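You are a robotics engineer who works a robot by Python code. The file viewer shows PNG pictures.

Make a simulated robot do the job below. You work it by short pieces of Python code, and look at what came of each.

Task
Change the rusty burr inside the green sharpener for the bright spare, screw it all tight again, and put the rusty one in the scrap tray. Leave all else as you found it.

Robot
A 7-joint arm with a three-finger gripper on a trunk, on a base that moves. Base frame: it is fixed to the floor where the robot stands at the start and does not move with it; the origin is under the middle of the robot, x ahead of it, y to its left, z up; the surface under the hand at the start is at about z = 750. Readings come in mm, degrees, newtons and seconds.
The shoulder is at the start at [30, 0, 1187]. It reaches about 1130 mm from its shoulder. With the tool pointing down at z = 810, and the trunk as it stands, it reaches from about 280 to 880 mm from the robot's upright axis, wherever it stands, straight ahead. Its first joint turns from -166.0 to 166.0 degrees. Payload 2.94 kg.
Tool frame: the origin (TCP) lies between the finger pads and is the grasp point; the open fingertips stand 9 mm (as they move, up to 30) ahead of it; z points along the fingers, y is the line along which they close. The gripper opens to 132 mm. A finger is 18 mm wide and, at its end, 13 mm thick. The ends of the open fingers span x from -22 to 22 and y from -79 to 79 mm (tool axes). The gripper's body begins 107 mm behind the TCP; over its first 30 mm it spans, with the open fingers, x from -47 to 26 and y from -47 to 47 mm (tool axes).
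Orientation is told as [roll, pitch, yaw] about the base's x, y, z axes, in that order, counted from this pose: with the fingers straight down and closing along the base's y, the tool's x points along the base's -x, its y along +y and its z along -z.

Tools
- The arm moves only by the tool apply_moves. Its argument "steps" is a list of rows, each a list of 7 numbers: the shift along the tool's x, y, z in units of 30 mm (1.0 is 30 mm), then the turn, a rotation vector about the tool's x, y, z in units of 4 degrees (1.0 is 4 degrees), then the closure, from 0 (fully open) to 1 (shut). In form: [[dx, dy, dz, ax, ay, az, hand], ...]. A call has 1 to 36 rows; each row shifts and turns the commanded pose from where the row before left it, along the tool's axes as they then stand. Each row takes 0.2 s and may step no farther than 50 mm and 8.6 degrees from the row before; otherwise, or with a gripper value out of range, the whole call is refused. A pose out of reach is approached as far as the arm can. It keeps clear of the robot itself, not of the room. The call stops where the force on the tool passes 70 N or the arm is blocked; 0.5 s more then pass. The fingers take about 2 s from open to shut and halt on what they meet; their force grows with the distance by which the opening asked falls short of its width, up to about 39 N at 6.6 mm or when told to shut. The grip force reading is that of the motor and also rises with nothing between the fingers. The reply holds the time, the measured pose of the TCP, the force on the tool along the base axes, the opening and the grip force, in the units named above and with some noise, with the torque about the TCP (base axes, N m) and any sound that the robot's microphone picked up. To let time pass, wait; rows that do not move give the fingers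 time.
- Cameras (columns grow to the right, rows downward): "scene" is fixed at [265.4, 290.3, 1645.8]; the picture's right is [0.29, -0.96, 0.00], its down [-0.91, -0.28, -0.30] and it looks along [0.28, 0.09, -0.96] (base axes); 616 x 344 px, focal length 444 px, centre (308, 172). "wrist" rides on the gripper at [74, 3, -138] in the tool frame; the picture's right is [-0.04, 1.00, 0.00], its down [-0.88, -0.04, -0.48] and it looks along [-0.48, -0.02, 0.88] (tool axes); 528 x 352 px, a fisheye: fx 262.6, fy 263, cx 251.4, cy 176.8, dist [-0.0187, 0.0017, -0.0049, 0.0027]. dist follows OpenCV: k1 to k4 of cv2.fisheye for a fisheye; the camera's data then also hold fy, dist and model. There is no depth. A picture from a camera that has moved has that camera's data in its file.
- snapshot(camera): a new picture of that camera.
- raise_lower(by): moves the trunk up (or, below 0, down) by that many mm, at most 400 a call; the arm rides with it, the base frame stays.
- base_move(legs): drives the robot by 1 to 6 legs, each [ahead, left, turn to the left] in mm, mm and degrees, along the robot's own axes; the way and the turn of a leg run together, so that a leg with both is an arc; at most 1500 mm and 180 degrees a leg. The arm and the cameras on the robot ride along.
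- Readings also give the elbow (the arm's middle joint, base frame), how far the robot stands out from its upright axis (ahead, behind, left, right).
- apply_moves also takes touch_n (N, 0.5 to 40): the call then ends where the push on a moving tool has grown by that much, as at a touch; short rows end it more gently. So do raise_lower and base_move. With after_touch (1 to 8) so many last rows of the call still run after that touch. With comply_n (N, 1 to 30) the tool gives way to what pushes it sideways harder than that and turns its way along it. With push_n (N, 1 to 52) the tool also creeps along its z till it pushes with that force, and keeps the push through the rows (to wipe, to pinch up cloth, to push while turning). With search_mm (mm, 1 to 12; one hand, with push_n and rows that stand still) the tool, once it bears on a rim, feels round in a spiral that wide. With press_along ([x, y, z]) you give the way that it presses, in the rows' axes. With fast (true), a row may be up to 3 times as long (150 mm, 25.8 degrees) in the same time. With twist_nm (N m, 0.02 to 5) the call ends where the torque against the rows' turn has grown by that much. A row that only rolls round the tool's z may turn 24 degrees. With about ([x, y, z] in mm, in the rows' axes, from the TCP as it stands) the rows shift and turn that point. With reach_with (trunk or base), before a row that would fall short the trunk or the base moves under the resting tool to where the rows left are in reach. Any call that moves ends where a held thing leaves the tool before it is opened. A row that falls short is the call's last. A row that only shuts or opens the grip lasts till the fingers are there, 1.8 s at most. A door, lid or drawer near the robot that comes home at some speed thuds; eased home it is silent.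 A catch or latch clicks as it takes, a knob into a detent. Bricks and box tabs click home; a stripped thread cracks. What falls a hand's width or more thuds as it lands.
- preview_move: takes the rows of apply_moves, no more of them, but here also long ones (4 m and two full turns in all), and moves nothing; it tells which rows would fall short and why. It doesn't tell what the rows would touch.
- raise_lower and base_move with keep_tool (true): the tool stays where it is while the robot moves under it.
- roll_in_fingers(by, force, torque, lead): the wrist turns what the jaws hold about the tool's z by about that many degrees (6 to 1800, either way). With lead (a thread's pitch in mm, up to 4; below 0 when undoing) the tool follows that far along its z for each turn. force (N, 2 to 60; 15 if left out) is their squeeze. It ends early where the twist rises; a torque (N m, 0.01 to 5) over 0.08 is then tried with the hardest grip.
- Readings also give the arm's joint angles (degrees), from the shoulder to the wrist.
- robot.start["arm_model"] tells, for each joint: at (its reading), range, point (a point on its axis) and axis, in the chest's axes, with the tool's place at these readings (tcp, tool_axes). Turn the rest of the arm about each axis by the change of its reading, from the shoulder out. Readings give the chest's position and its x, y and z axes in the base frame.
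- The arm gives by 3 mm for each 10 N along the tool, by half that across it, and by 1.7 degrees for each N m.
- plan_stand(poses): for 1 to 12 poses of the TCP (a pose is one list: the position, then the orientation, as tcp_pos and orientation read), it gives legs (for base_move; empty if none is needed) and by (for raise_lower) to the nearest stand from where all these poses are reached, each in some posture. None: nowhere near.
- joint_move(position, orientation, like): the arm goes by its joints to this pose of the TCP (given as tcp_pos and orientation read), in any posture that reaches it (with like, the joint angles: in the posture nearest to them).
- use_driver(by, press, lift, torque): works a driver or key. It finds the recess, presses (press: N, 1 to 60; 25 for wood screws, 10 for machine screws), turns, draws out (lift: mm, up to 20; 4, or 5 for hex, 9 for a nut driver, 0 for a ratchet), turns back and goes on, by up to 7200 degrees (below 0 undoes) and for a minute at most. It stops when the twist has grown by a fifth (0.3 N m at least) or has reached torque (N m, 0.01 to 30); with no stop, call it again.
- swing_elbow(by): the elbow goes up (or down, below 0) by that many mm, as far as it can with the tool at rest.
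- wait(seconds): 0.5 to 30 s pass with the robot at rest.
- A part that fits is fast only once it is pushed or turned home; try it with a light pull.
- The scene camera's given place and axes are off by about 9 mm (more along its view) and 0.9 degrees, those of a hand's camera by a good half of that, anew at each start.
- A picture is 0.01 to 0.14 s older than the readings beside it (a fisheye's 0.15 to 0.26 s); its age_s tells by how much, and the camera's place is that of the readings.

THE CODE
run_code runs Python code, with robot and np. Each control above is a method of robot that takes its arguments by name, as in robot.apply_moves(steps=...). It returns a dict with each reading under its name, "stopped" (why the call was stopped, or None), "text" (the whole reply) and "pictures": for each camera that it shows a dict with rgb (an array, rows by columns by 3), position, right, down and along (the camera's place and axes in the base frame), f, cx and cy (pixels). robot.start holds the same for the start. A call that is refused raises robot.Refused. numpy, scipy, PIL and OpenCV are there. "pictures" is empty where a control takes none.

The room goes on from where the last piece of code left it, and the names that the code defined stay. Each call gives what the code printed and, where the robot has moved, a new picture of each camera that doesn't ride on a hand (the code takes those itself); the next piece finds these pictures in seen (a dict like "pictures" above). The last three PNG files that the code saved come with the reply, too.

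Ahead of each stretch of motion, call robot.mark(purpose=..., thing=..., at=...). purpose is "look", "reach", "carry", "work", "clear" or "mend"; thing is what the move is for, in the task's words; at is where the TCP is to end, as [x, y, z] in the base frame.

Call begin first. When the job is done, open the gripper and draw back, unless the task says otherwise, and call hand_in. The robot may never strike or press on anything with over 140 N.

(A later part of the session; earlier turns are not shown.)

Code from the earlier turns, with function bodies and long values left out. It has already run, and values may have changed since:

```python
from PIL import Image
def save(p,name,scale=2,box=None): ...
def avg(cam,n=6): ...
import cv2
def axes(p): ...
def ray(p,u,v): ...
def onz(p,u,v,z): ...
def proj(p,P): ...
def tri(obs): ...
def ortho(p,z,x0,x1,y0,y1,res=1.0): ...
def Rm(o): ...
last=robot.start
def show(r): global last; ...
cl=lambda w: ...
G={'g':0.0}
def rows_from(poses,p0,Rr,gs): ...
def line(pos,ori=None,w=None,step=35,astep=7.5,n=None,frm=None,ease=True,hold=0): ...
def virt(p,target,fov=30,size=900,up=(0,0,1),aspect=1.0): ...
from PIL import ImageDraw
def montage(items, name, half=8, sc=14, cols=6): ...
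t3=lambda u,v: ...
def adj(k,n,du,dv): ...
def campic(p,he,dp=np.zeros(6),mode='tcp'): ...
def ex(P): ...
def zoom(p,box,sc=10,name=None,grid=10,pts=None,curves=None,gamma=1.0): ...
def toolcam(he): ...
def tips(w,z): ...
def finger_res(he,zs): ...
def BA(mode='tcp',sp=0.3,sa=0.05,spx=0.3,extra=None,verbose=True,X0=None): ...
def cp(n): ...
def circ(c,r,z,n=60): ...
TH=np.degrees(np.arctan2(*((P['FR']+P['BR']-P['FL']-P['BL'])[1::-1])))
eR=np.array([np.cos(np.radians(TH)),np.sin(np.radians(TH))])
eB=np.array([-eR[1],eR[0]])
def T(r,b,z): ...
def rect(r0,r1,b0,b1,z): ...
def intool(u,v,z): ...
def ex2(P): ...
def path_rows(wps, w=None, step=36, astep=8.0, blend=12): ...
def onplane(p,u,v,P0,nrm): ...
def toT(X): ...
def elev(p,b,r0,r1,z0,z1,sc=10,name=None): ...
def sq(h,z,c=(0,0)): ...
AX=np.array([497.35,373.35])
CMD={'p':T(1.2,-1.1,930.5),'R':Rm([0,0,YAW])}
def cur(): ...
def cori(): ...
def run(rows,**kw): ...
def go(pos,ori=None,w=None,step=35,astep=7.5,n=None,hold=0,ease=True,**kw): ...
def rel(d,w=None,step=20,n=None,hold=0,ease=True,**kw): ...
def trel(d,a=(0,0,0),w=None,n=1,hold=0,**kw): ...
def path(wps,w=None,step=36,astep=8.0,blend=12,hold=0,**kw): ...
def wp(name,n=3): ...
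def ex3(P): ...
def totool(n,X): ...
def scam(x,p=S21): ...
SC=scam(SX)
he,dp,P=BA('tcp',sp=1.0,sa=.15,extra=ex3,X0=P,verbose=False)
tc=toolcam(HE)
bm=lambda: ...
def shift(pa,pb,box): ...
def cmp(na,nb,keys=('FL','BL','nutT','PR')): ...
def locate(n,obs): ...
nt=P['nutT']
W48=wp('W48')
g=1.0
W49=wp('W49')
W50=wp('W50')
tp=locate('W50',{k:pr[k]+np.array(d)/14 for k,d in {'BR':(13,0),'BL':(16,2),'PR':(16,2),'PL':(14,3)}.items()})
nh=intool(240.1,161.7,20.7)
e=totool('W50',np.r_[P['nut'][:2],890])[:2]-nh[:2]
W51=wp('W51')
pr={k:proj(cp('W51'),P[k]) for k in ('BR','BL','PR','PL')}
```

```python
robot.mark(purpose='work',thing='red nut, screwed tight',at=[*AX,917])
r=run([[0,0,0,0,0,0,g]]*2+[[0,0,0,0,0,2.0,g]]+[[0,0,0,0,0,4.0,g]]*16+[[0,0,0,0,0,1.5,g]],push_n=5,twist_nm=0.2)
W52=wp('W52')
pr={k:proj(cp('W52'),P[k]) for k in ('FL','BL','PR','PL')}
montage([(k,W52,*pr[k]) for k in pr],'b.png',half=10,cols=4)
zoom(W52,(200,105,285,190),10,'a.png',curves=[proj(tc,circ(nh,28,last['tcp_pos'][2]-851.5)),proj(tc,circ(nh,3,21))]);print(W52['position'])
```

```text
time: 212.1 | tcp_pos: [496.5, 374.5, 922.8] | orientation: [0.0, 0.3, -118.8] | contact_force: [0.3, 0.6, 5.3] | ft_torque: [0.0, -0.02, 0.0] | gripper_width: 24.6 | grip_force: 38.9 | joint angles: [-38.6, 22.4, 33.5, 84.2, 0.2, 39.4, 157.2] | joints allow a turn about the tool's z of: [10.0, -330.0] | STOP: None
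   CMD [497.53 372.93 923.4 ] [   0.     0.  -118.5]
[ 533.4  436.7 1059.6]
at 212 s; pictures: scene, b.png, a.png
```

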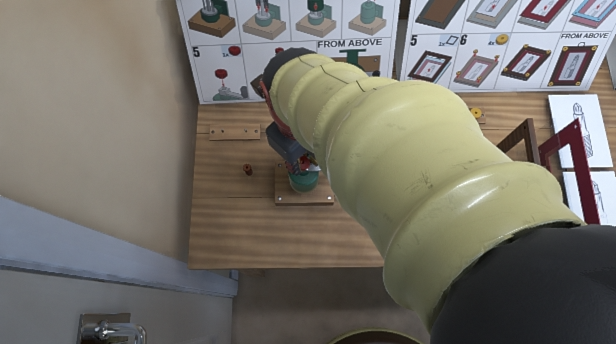

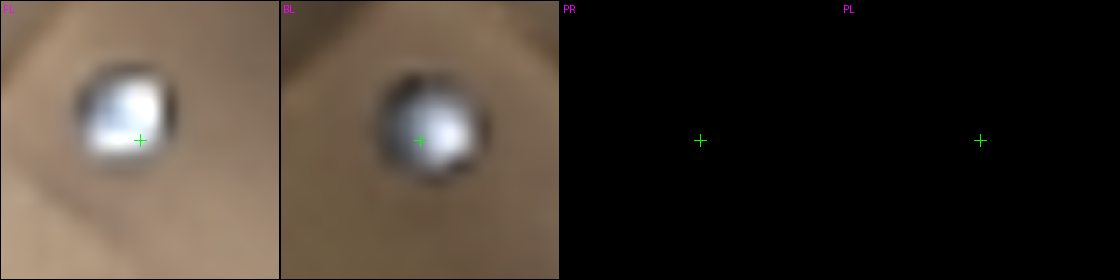

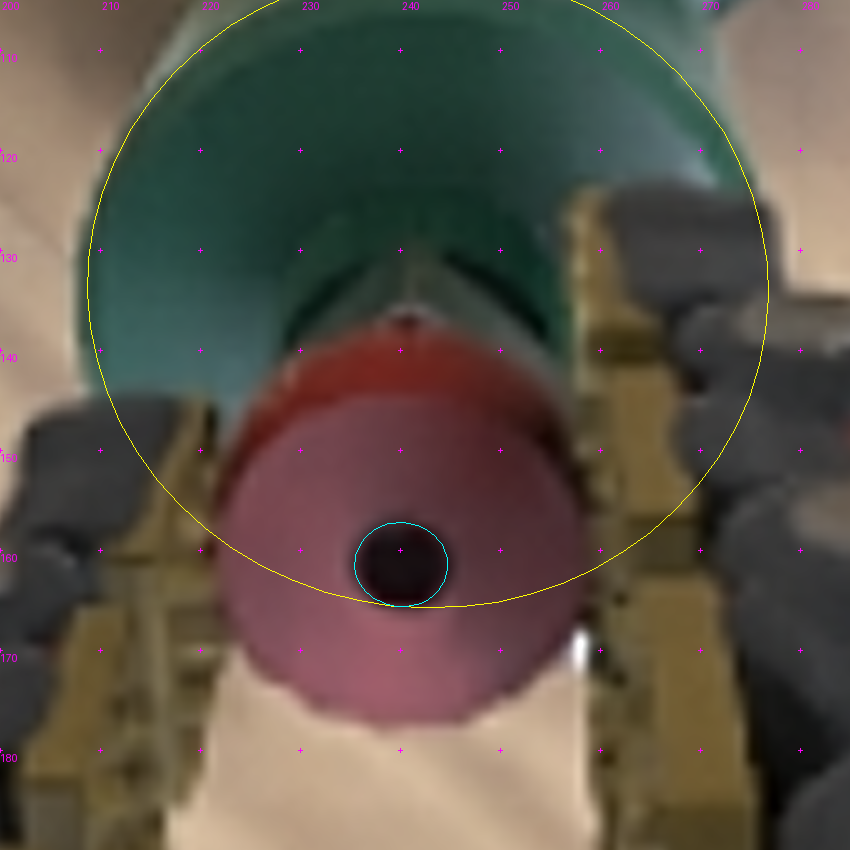

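```python
r=show(robot.roll_in_fingers(by=1800,force=20,torque=0.35,lead=1.5))
W53=wp('W53');save(W53,'c.png',2)
zoom(W53,(200,105,285,190),10,'a.png',curves=[proj(tc,circ(nh,3,21))]);print(W53['position'])
pr={k:proj(cp('W53'),P[k]) for k in ('FL','BL','FR','BR','PR','PL','nut','knob')}
montage([(k,W53,*pr[k]) for k in pr],'b.png',half=10,cols=4)
```

```text
time: 269.4 | tcp_pos: [497.6, 372.8, 918.5] | orientation: [0.5, -0.7, 5.3] | contact_force: [0.5, 0.1, 0.2] | mean force: [-0.81, 0.32, -0.33] | ft_torque: [0.0, 0.0, -0.01] | gripper_width: 37.6 | grip_force: 0.1 | joint angles: [-38.5, 22.1, 34.0, 84.6, 0.3, 38.1, 33.0] | fingers rolled: 1188.0 | strokes: 9 | stopped: the twist at the wrist rose to the torque asked for | STOP: the twist at the wrist rose to the torque asked for
[ 420.8  366.5 1055.6]
at 269 s; pictures: scene, c.png, a.png, b.png
```

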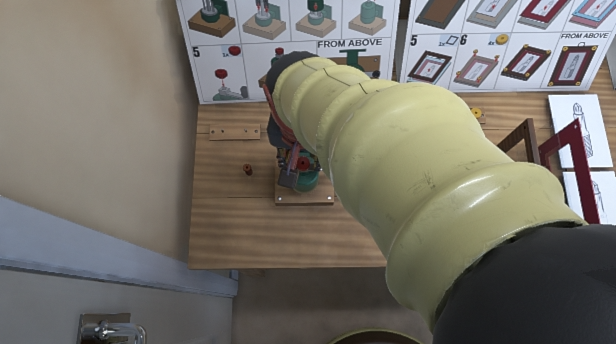

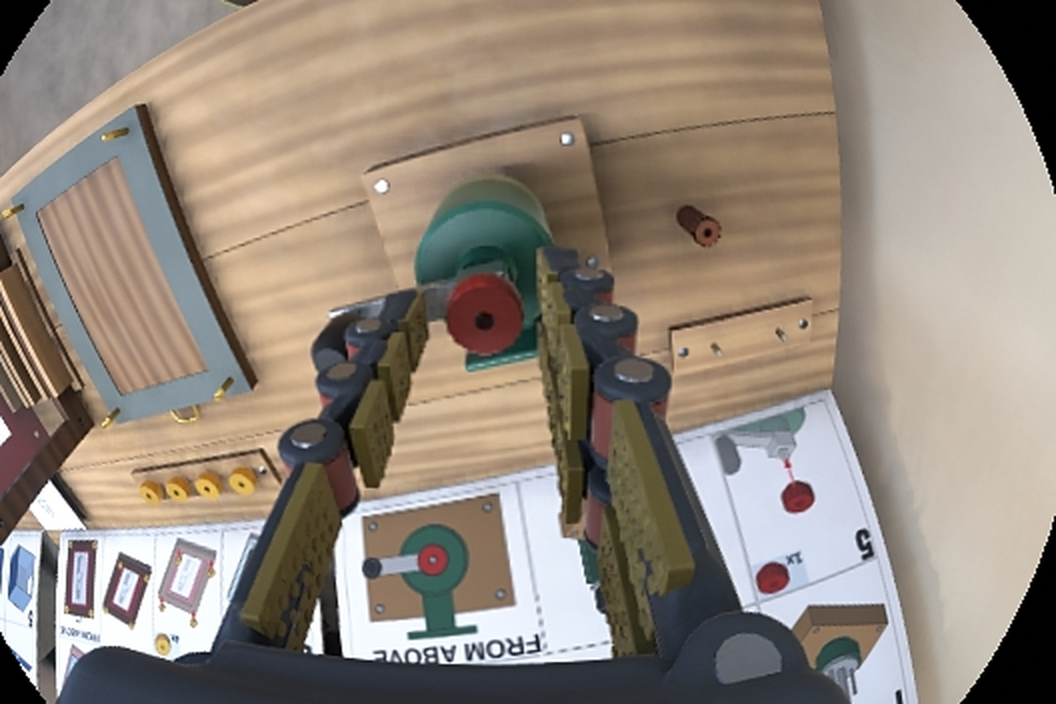

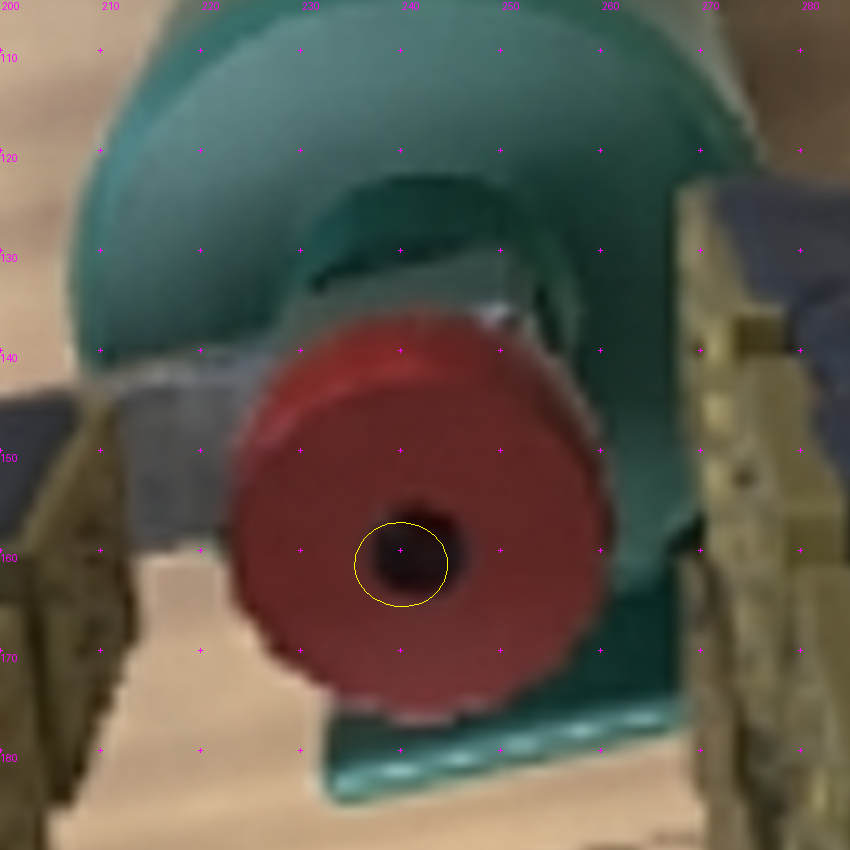

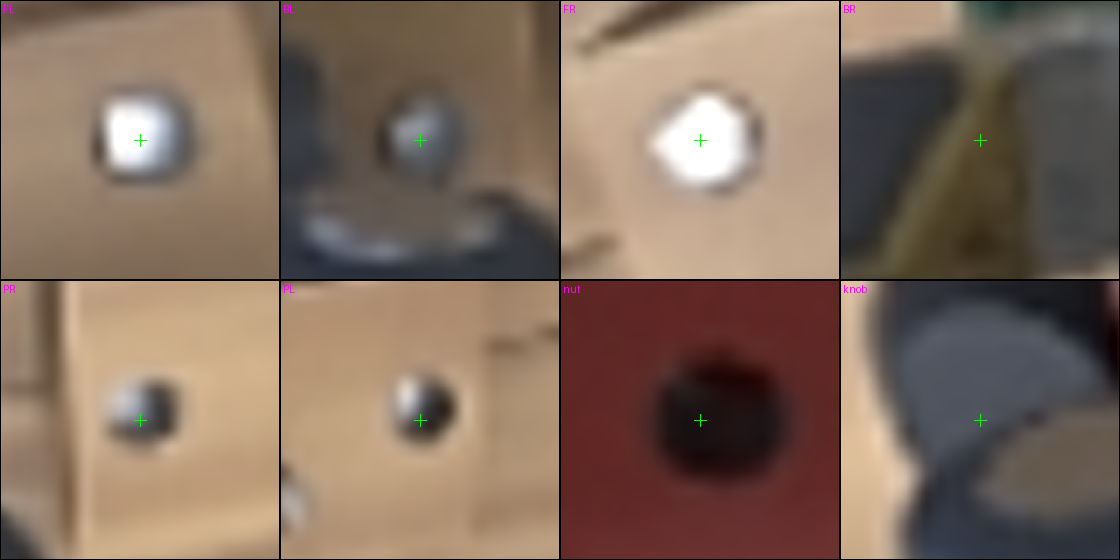

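```python
tp=locate('W53',{k:pr[k]+np.array(d)/14 for k,d in {'FL':(2,-3),'BL':(2,-4),'FR':(4,0),'PR':(2,-8),'PL':(2,-12)}.items()})
CMD['p']=tp;CMD['R']=Rm([0.35,-0.55,5.3])
rb,err=tri([(cp('W53'),708/2-.25,233/2-.25),(cp('W50'),335/2-.25,326/2-.25),(cp('W29'),240.2,171)]);print(toT(rb),err)
robot.mark(purpose='reach',thing='rusty burr',at=[*rb[:2],796])
r=path([(T(0,0,950),[0,0,4]),(T(-80,18,945),[0,0,-6]),([*rb[:2],890],[0,0,-11]),([*rb[:2],828],[0,0,-11])],w=34,blend=13,hold=1)
W54=wp('W54');save(W54,'c.png',3)
zoom(W54,(200,105,285,190),10,'a.png',curves=[proj(tc,circ([0,.6],7.5,42)),proj(tc,circ([0,.6],2.5,42))]);print(W54['position'])
```

```text
W53 dp [ 0.09 -0.32  0.58  0.03 -0.03 -0.1 ] true T [  0.93   0.08 919.08] cmd T [  0.45   0.06 923.4 ] cost 1.5
[-116.26   28.71  784.63] [array([-0.5,  0.2]), array([0. , 0.2]), array([0.6, 0. ])]
time: 271.6 | tcp_pos: [491.2, 494.1, 826.8] | orientation: [0.3, -0.3, -10.9] | contact_force: [0.2, 0.2, 0.2] | ft_torque: [-0.05, -0.01, -0.03] | gripper_width: 34.5 | grip_force: 0.1 | joint angles: [-46.9, 40.5, 30.9, 68.6, 0.0, 39.2, 57.8] | joints allow a turn about the tool's z of: [110.0, -230.0] | STOP: None
   CMD [492.05 492.99 828.  ] [  0.   0. -11.]
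[417.7 510.4 964.1]
at 272 s; pictures: scene, c.png, a.png
```

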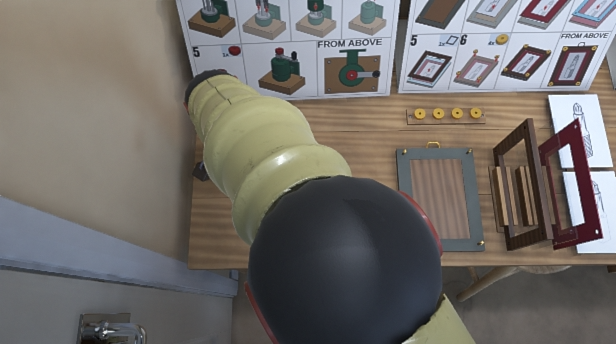

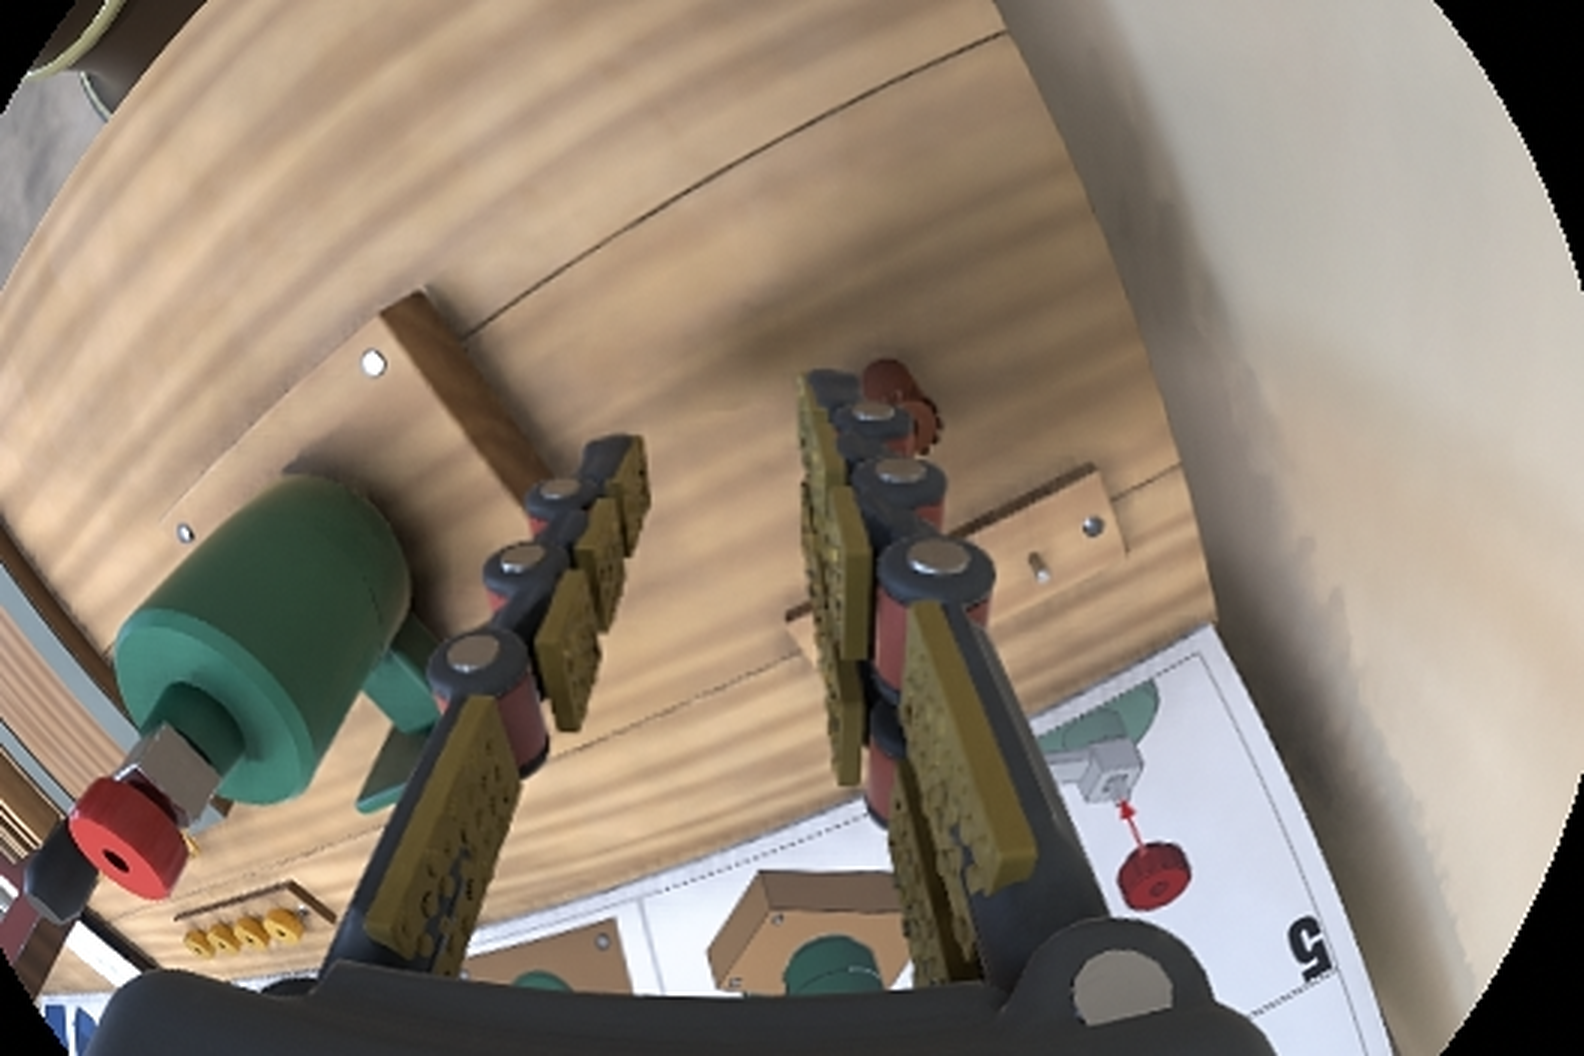

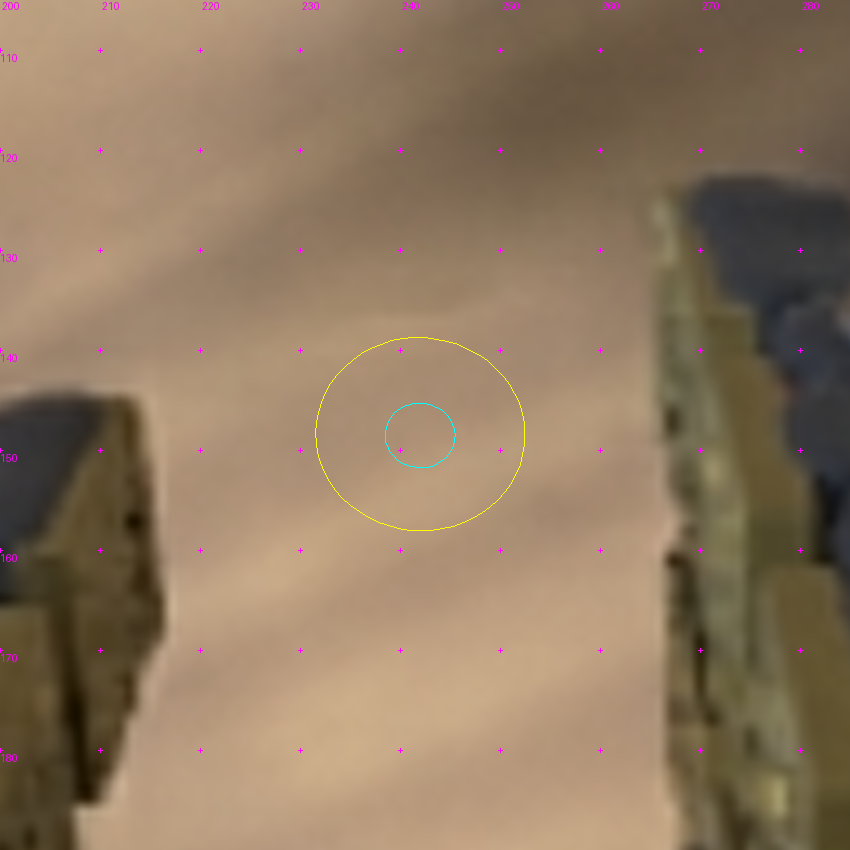

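```python
print(last['text'])
tp=locate('W54',{'FL':t3(373,363),'FR':t3(185,533),'PL':t3(1094,525)})
W55=wp('W55');dp['W55']=dp['W54']
c=cp('W55');top=onz(c,304,141,785.5);print(toT(top),toT(onz(c,295,126,750)))
zoom(W55,(265,100,335,170),13,'a.png',gamma=.8,curves=[proj(c,circ(top,7.8,785.5)),proj(c,circ(top,6.7,750))])
def elev2(p,c0,az,w0,w1,z0,z1,sc=12):
    e=np.array([np.cos(np.radians(az)),np.sin(np.radians(az))])
    Rr,Z=np.meshgrid(np.arange(w0,w1,1/sc),np.arange(z1,z0,-1/sc));uv=proj(p,np.stack([c0[0]+Rr*e[0],c0[1]+Rr*e[1],Z],-1)).astype(np.float32)
    im=Image.fromarray(cv2.remap(p['rgb'],uv[...,0],uv[...,1],cv2.INTER_CUBIC));d=ImageDraw.Draw(im)
    for z in range(z0,z1+1,5): y=(z1-z)*sc;d.text((2,y),str(z),fill=(255,0,255));d.line([-w0*sc-4,y,-w0*sc+4,y],fill=(0,255,0))
    return im
elev2(c,AX,TH-90,-35,35,840,910).save('b.png');print(proj(c,P['nut']),t3(116,860))
```

```text
time: 271.6
tcp_pos: [491.2, 494.1, 826.8]
orientation: [0.3, -0.3, -10.9]
contact_force: [0.2, 0.2, 0.2]
ft_torque: [-0.05, -0.01, -0.03]
gripper_width: 34.5
grip_force: 0.1
joint angles: [-46.9, 40.5, 30.9, 68.6, 0.0, 39.2, 57.8]
elbow: [281.2, 270.4, 1389.7]
joints allow a turn about the tool's z of: [110.0, -230.0]
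trunk travel left (down, up): [-251.0, 289.0]
robot x, y, heading: [-3.0, -2.3, 0.1]
stands out: [557.0, 270.0, 559.0, 270.0]
chest position: [5.7, 5.5, 1185.8]
chest axes: [[1.0, 0.0, -0.0043], [0.0, 1.0, -0.005], [0.0043, 0.005, 1.0]]
W54 dp [ 1.58 -0.19 -0.18  0.06 -0.04 -0.12] true T [-116.95   29.67  826.62] cmd T [-116.26   28.71  828.  ] cost 2.7
[-159.17   46.73  785.5 ] [-158.22   46.59  750.  ]
[ 38.03 285.89] (38.166666666666664, 286.1666666666667)
at 272 s; pictures: a.png, b.png
```

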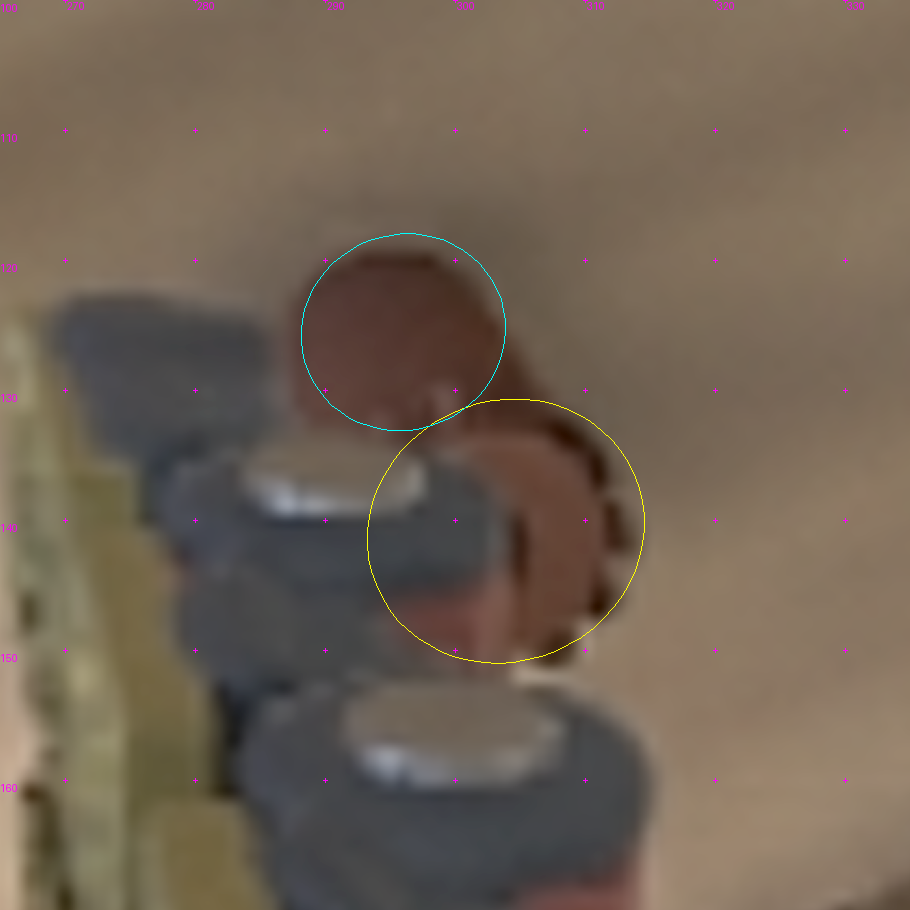

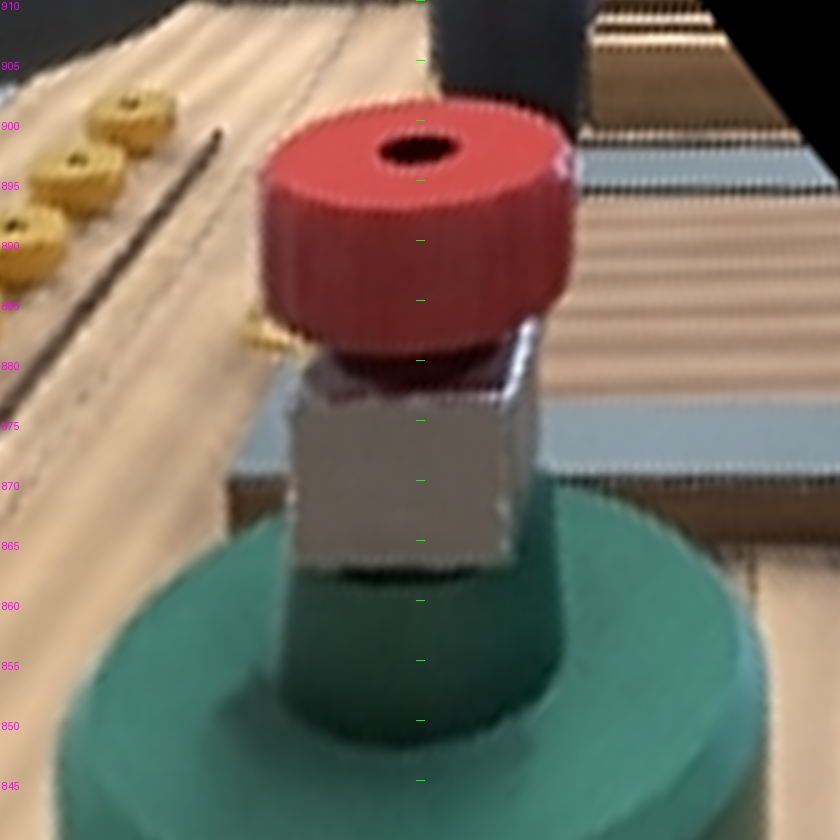

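```python
print('wall',toT(onz(SC,238,297,0)),toT(onz(cp('W5'),*t3(1480,385),0)),toT(onz(cp('W5'),*t3(1250,382),0)))
rb=T(-158.3,47.1,785.5)
robot.mark(purpose='reach',thing='rusty burr',at=[*rb[:2],796])
CMD['p']=tp
r=go([*(rb[:2]+0.6*eR),829],[0,0,16.5],step=14,hold=1)
W56=wp('W56');save(W56,'c.png',2)
zoom(W56,(200,105,285,190),10,'a.png',curves=[proj(tc,circ([0,.6],7.5,43.5)),proj(tc,circ([0,.6],2.5,43.5))]);print(W56['position'])
```

```text
wall [-250.3  -208.22    0.  ] [ -237.43 -1432.19     0.  ] [-268.3  -788.92    0.  ]
time: 273.3 | tcp_pos: [496.5, 538.3, 830.7] | orientation: [0.3, -0.3, 16.5] | contact_force: [0.0, 0.2, -0.1] | ft_torque: [0.01, 0.03, 0.0] | gripper_width: 34.5 | grip_force: 0.0 | joint angles: [-49.0, 45.1, 27.8, 63.0, 0.2, 43.4, 32.4] | joints allow a turn about the tool's z of: [140.0, -200.0] | STOP: None
   CMD [497.99 537.93 829.  ] [ 0.   0.  16.5]
[423.4 518.7 967.7]
at 273 s; pictures: scene, c.png, a.png
```

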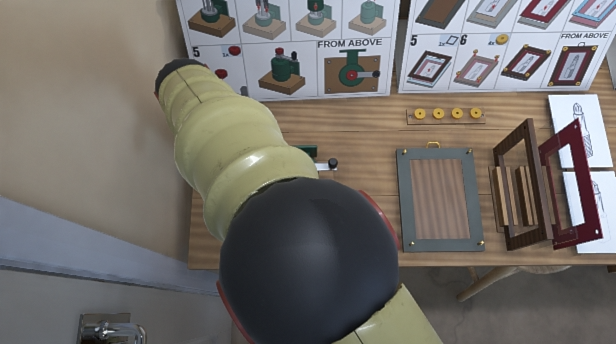

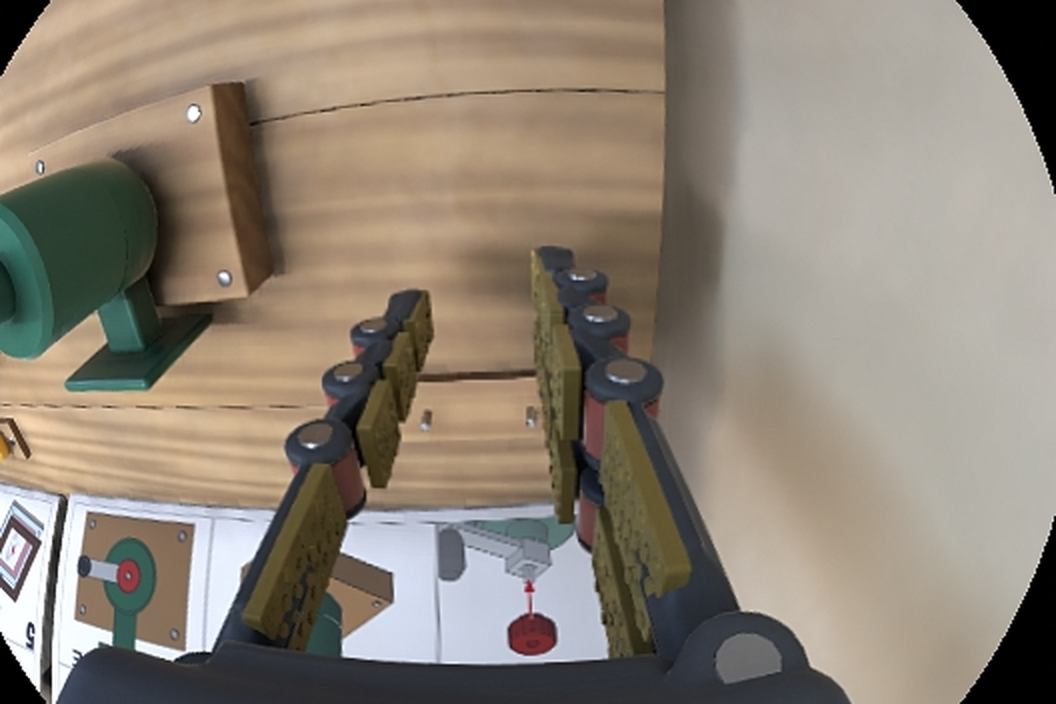

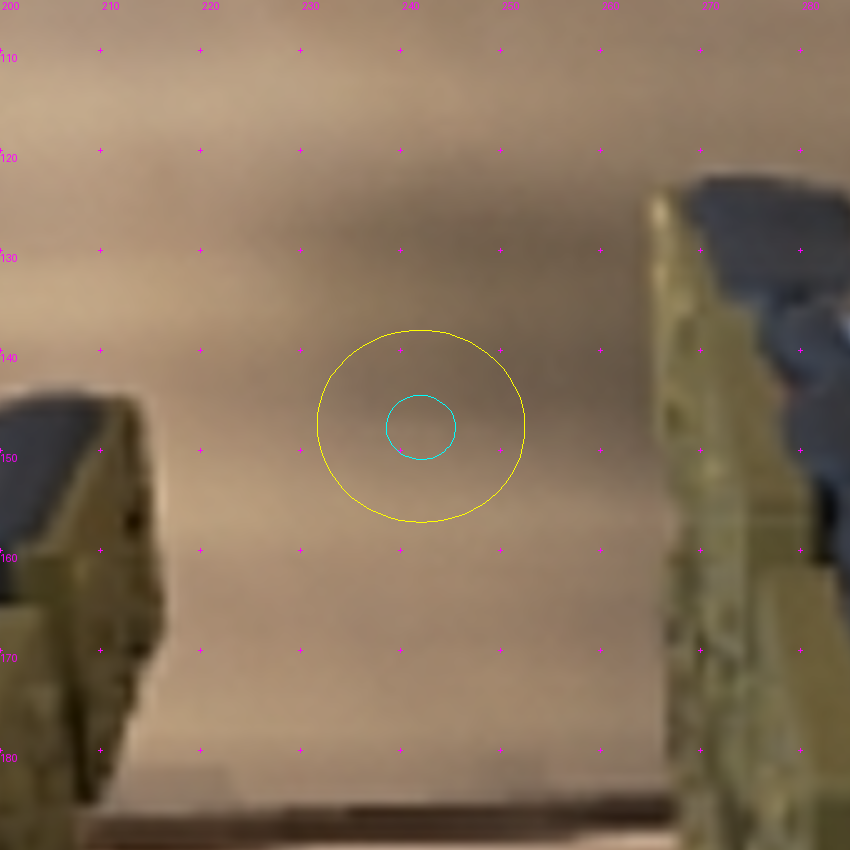

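```python
print(last['text'])
tp=locate('W56',{'FL':(194/2-.25,113/2-.25),'FR':(40/2-.25,167/2-.25),'BL':(225/2-.25,278/2-.25)})
W57=wp('W57',5);dp['W57']=dp['W56'];c=cp('W57')
zoom(W57,(255,105,375,300),7,'a.png',gamma=.7);zoom(W57,(105,130,225,325),7,'b.png',gamma=.7)
def orthoT(p,z,r0,r1,b0,b1,sc=3):
    Rr,B=np.meshgrid(np.arange(r0,r1,1/sc),np.arange(b1,b0,-1/sc))
    X=np.stack([AX[0]+Rr*eR[0]+B*eB[0],AX[1]+Rr*eR[1]+B*eB[1],np.full_like(B,z)],-1);uv=proj(p,X).astype(np.float32)
    im=Image.fromarray(cv2.remap(p['rgb'],uv[...,0],uv[...,1],cv2.INTER_CUBIC));d=ImageDraw.Draw(im);st=20 if sc>=2 else (100 if sc>=.5 else 200)
    for r in range(r0,r1,st):
        for b in range(b0,b1+1,st):
            x,y=(r-r0)*sc,(b1-b)*sc;d.line([x-2,y,x+2,y],fill=(255,0,255));d.line([x,y-2,x,y+2],fill=(255,0,255))
            if r==r0:d.text((2,y),str(b),fill=(255,0,255))
        d.text((x+2,0),str(r),fill=(255,0,255))
    return im
orthoT(c,765,-280,40,-80,240).save('c.png')
```

```text
time: 273.3
tcp_pos: [496.5, 538.3, 830.7]
orientation: [0.3, -0.3, 16.5]
contact_force: [0.0, 0.2, -0.1]
ft_torque: [0.01, 0.03, 0.0]
gripper_width: 34.5
grip_force: 0.0
joint angles: [-49.0, 45.1, 27.8, 63.0, 0.2, 43.4, 32.4]
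elbow: [281.4, 289.3, 1368.9]
joints allow a turn about the tool's z of: [140.0, -200.0]
trunk travel left (down, up): [-251.0, 289.0]
robot x, y, heading: [-3.0, -2.3, 0.1]
stands out: [561.0, 270.0, 602.0, 270.0]
chest position: [5.8, 6.0, 1185.8]
chest axes: [[1.0, 0.0, -0.0043], [0.0, 1.0, -0.0055], [0.0043, 0.0055, 1.0]]
W56 dp [ 0.03 -1.28  0.32  0.02 -0.01 -0.06] true T [-157.24   45.44  831.02] cmd T [-157.7   47.1  829. ] cost 1.5
at 273 s; pictures: a.png, b.png, c.png
```

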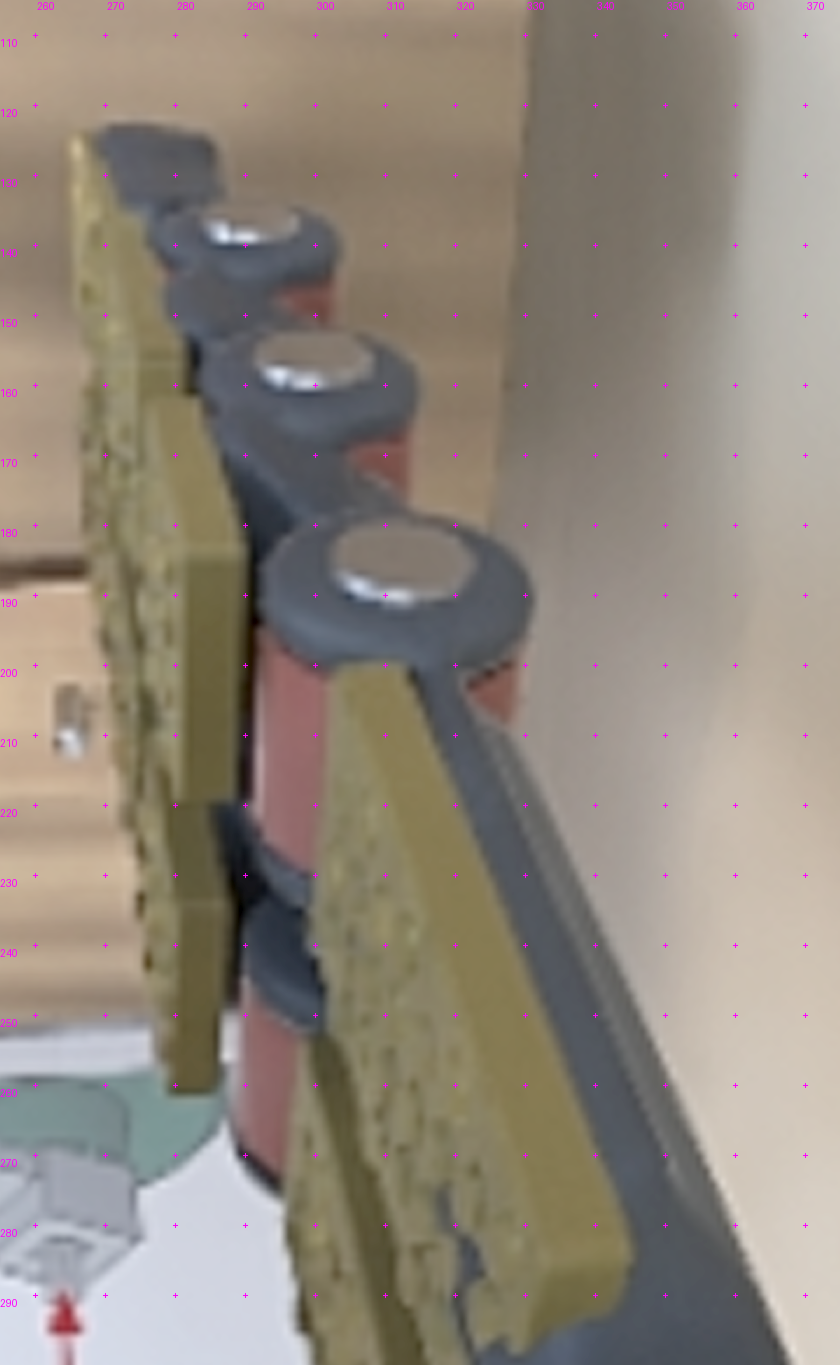

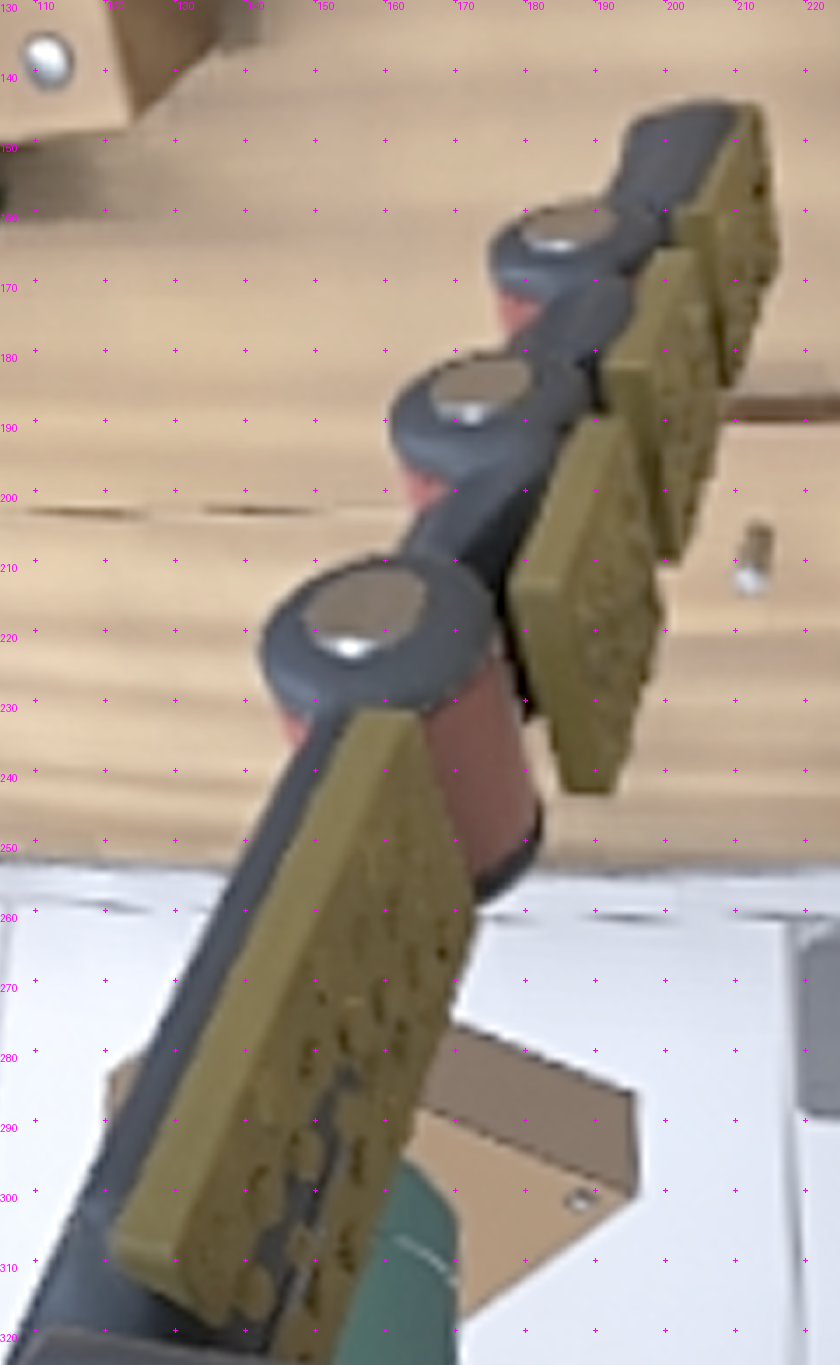

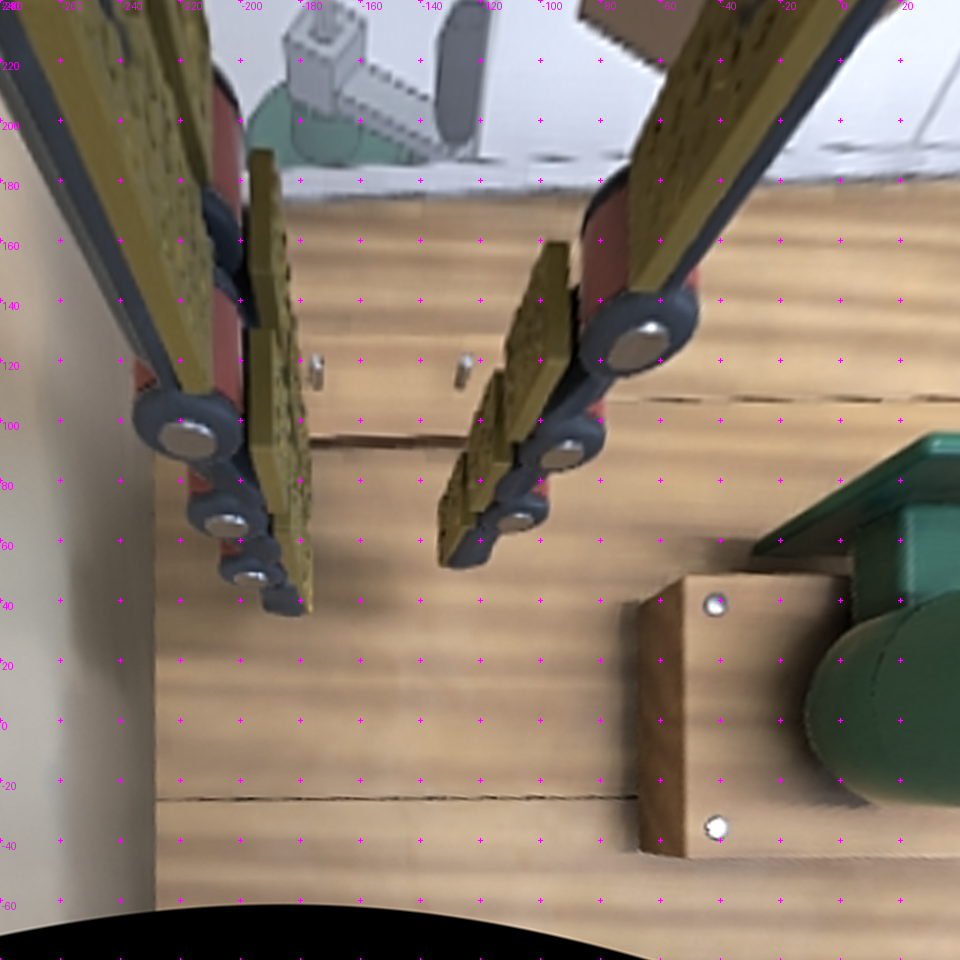

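```python
CMD['p']=tp
robot.mark(purpose='look',thing='rusty burr',at=T(-157,45,860).tolist())
r=go(T(-157,45,860),w=85,step=12,hold=4)
W58=wp('W58');save(W58,'c.png',3);print(last['text'])
orthoT(cp('W58'),765,-280,40,-80,240).save('a.png')
```

```text
time: 275.1 | tcp_pos: [496.5, 537.6, 859.2] | orientation: [0.2, 0.0, 16.5] | contact_force: [0.7, -0.3, 0.2] | mean force: [-0.13, 0.02, 0.05] | ft_torque: [-0.03, -0.04, 0.03] | gripper_width: 85.3 | grip_force: 0.1 | joint angles: [-48.9, 42.7, 27.1, 64.0, 0.2, 45.6, 32.3] | joints allow a turn about the tool's z of: [140.0, -200.0] | STOP: None
   CMD [496.17 536.67 860.  ] [ 0.   0.  16.5]
time: 275.1
tcp_pos: [496.5, 537.6, 859.2]
orientation: [0.2, 0.0, 16.5]
contact_force: [0.7, -0.3, 0.2]
mean force: [-0.13, 0.02, 0.05]
ft_torque: [-0.03, -0.04, 0.03]
gripper_width: 85.3
grip_force: 0.1
joint angles: [-48.9, 42.7, 27.1, 64.0, 0.2, 45.6, 32.3]
elbow: [278.2, 285.1, 1388.6]
joints allow a turn about the tool's z of: [140.0, -200.0]
trunk travel left (down, up): [-251.0, 289.0]
robot x, y, heading: [-3.0, -2.3, 0.1]
stands out: [562.0, 270.0, 604.0, 270.0]
chest position: [5.8, 5.9, 1185.8]
chest axes: [[1.0, 0.0, -0.0044], [0.0, 1.0, -0.0054], [0.0044, 0.0054, 1.0]]
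at 275 s; pictures: scene, c.png, a.png
```

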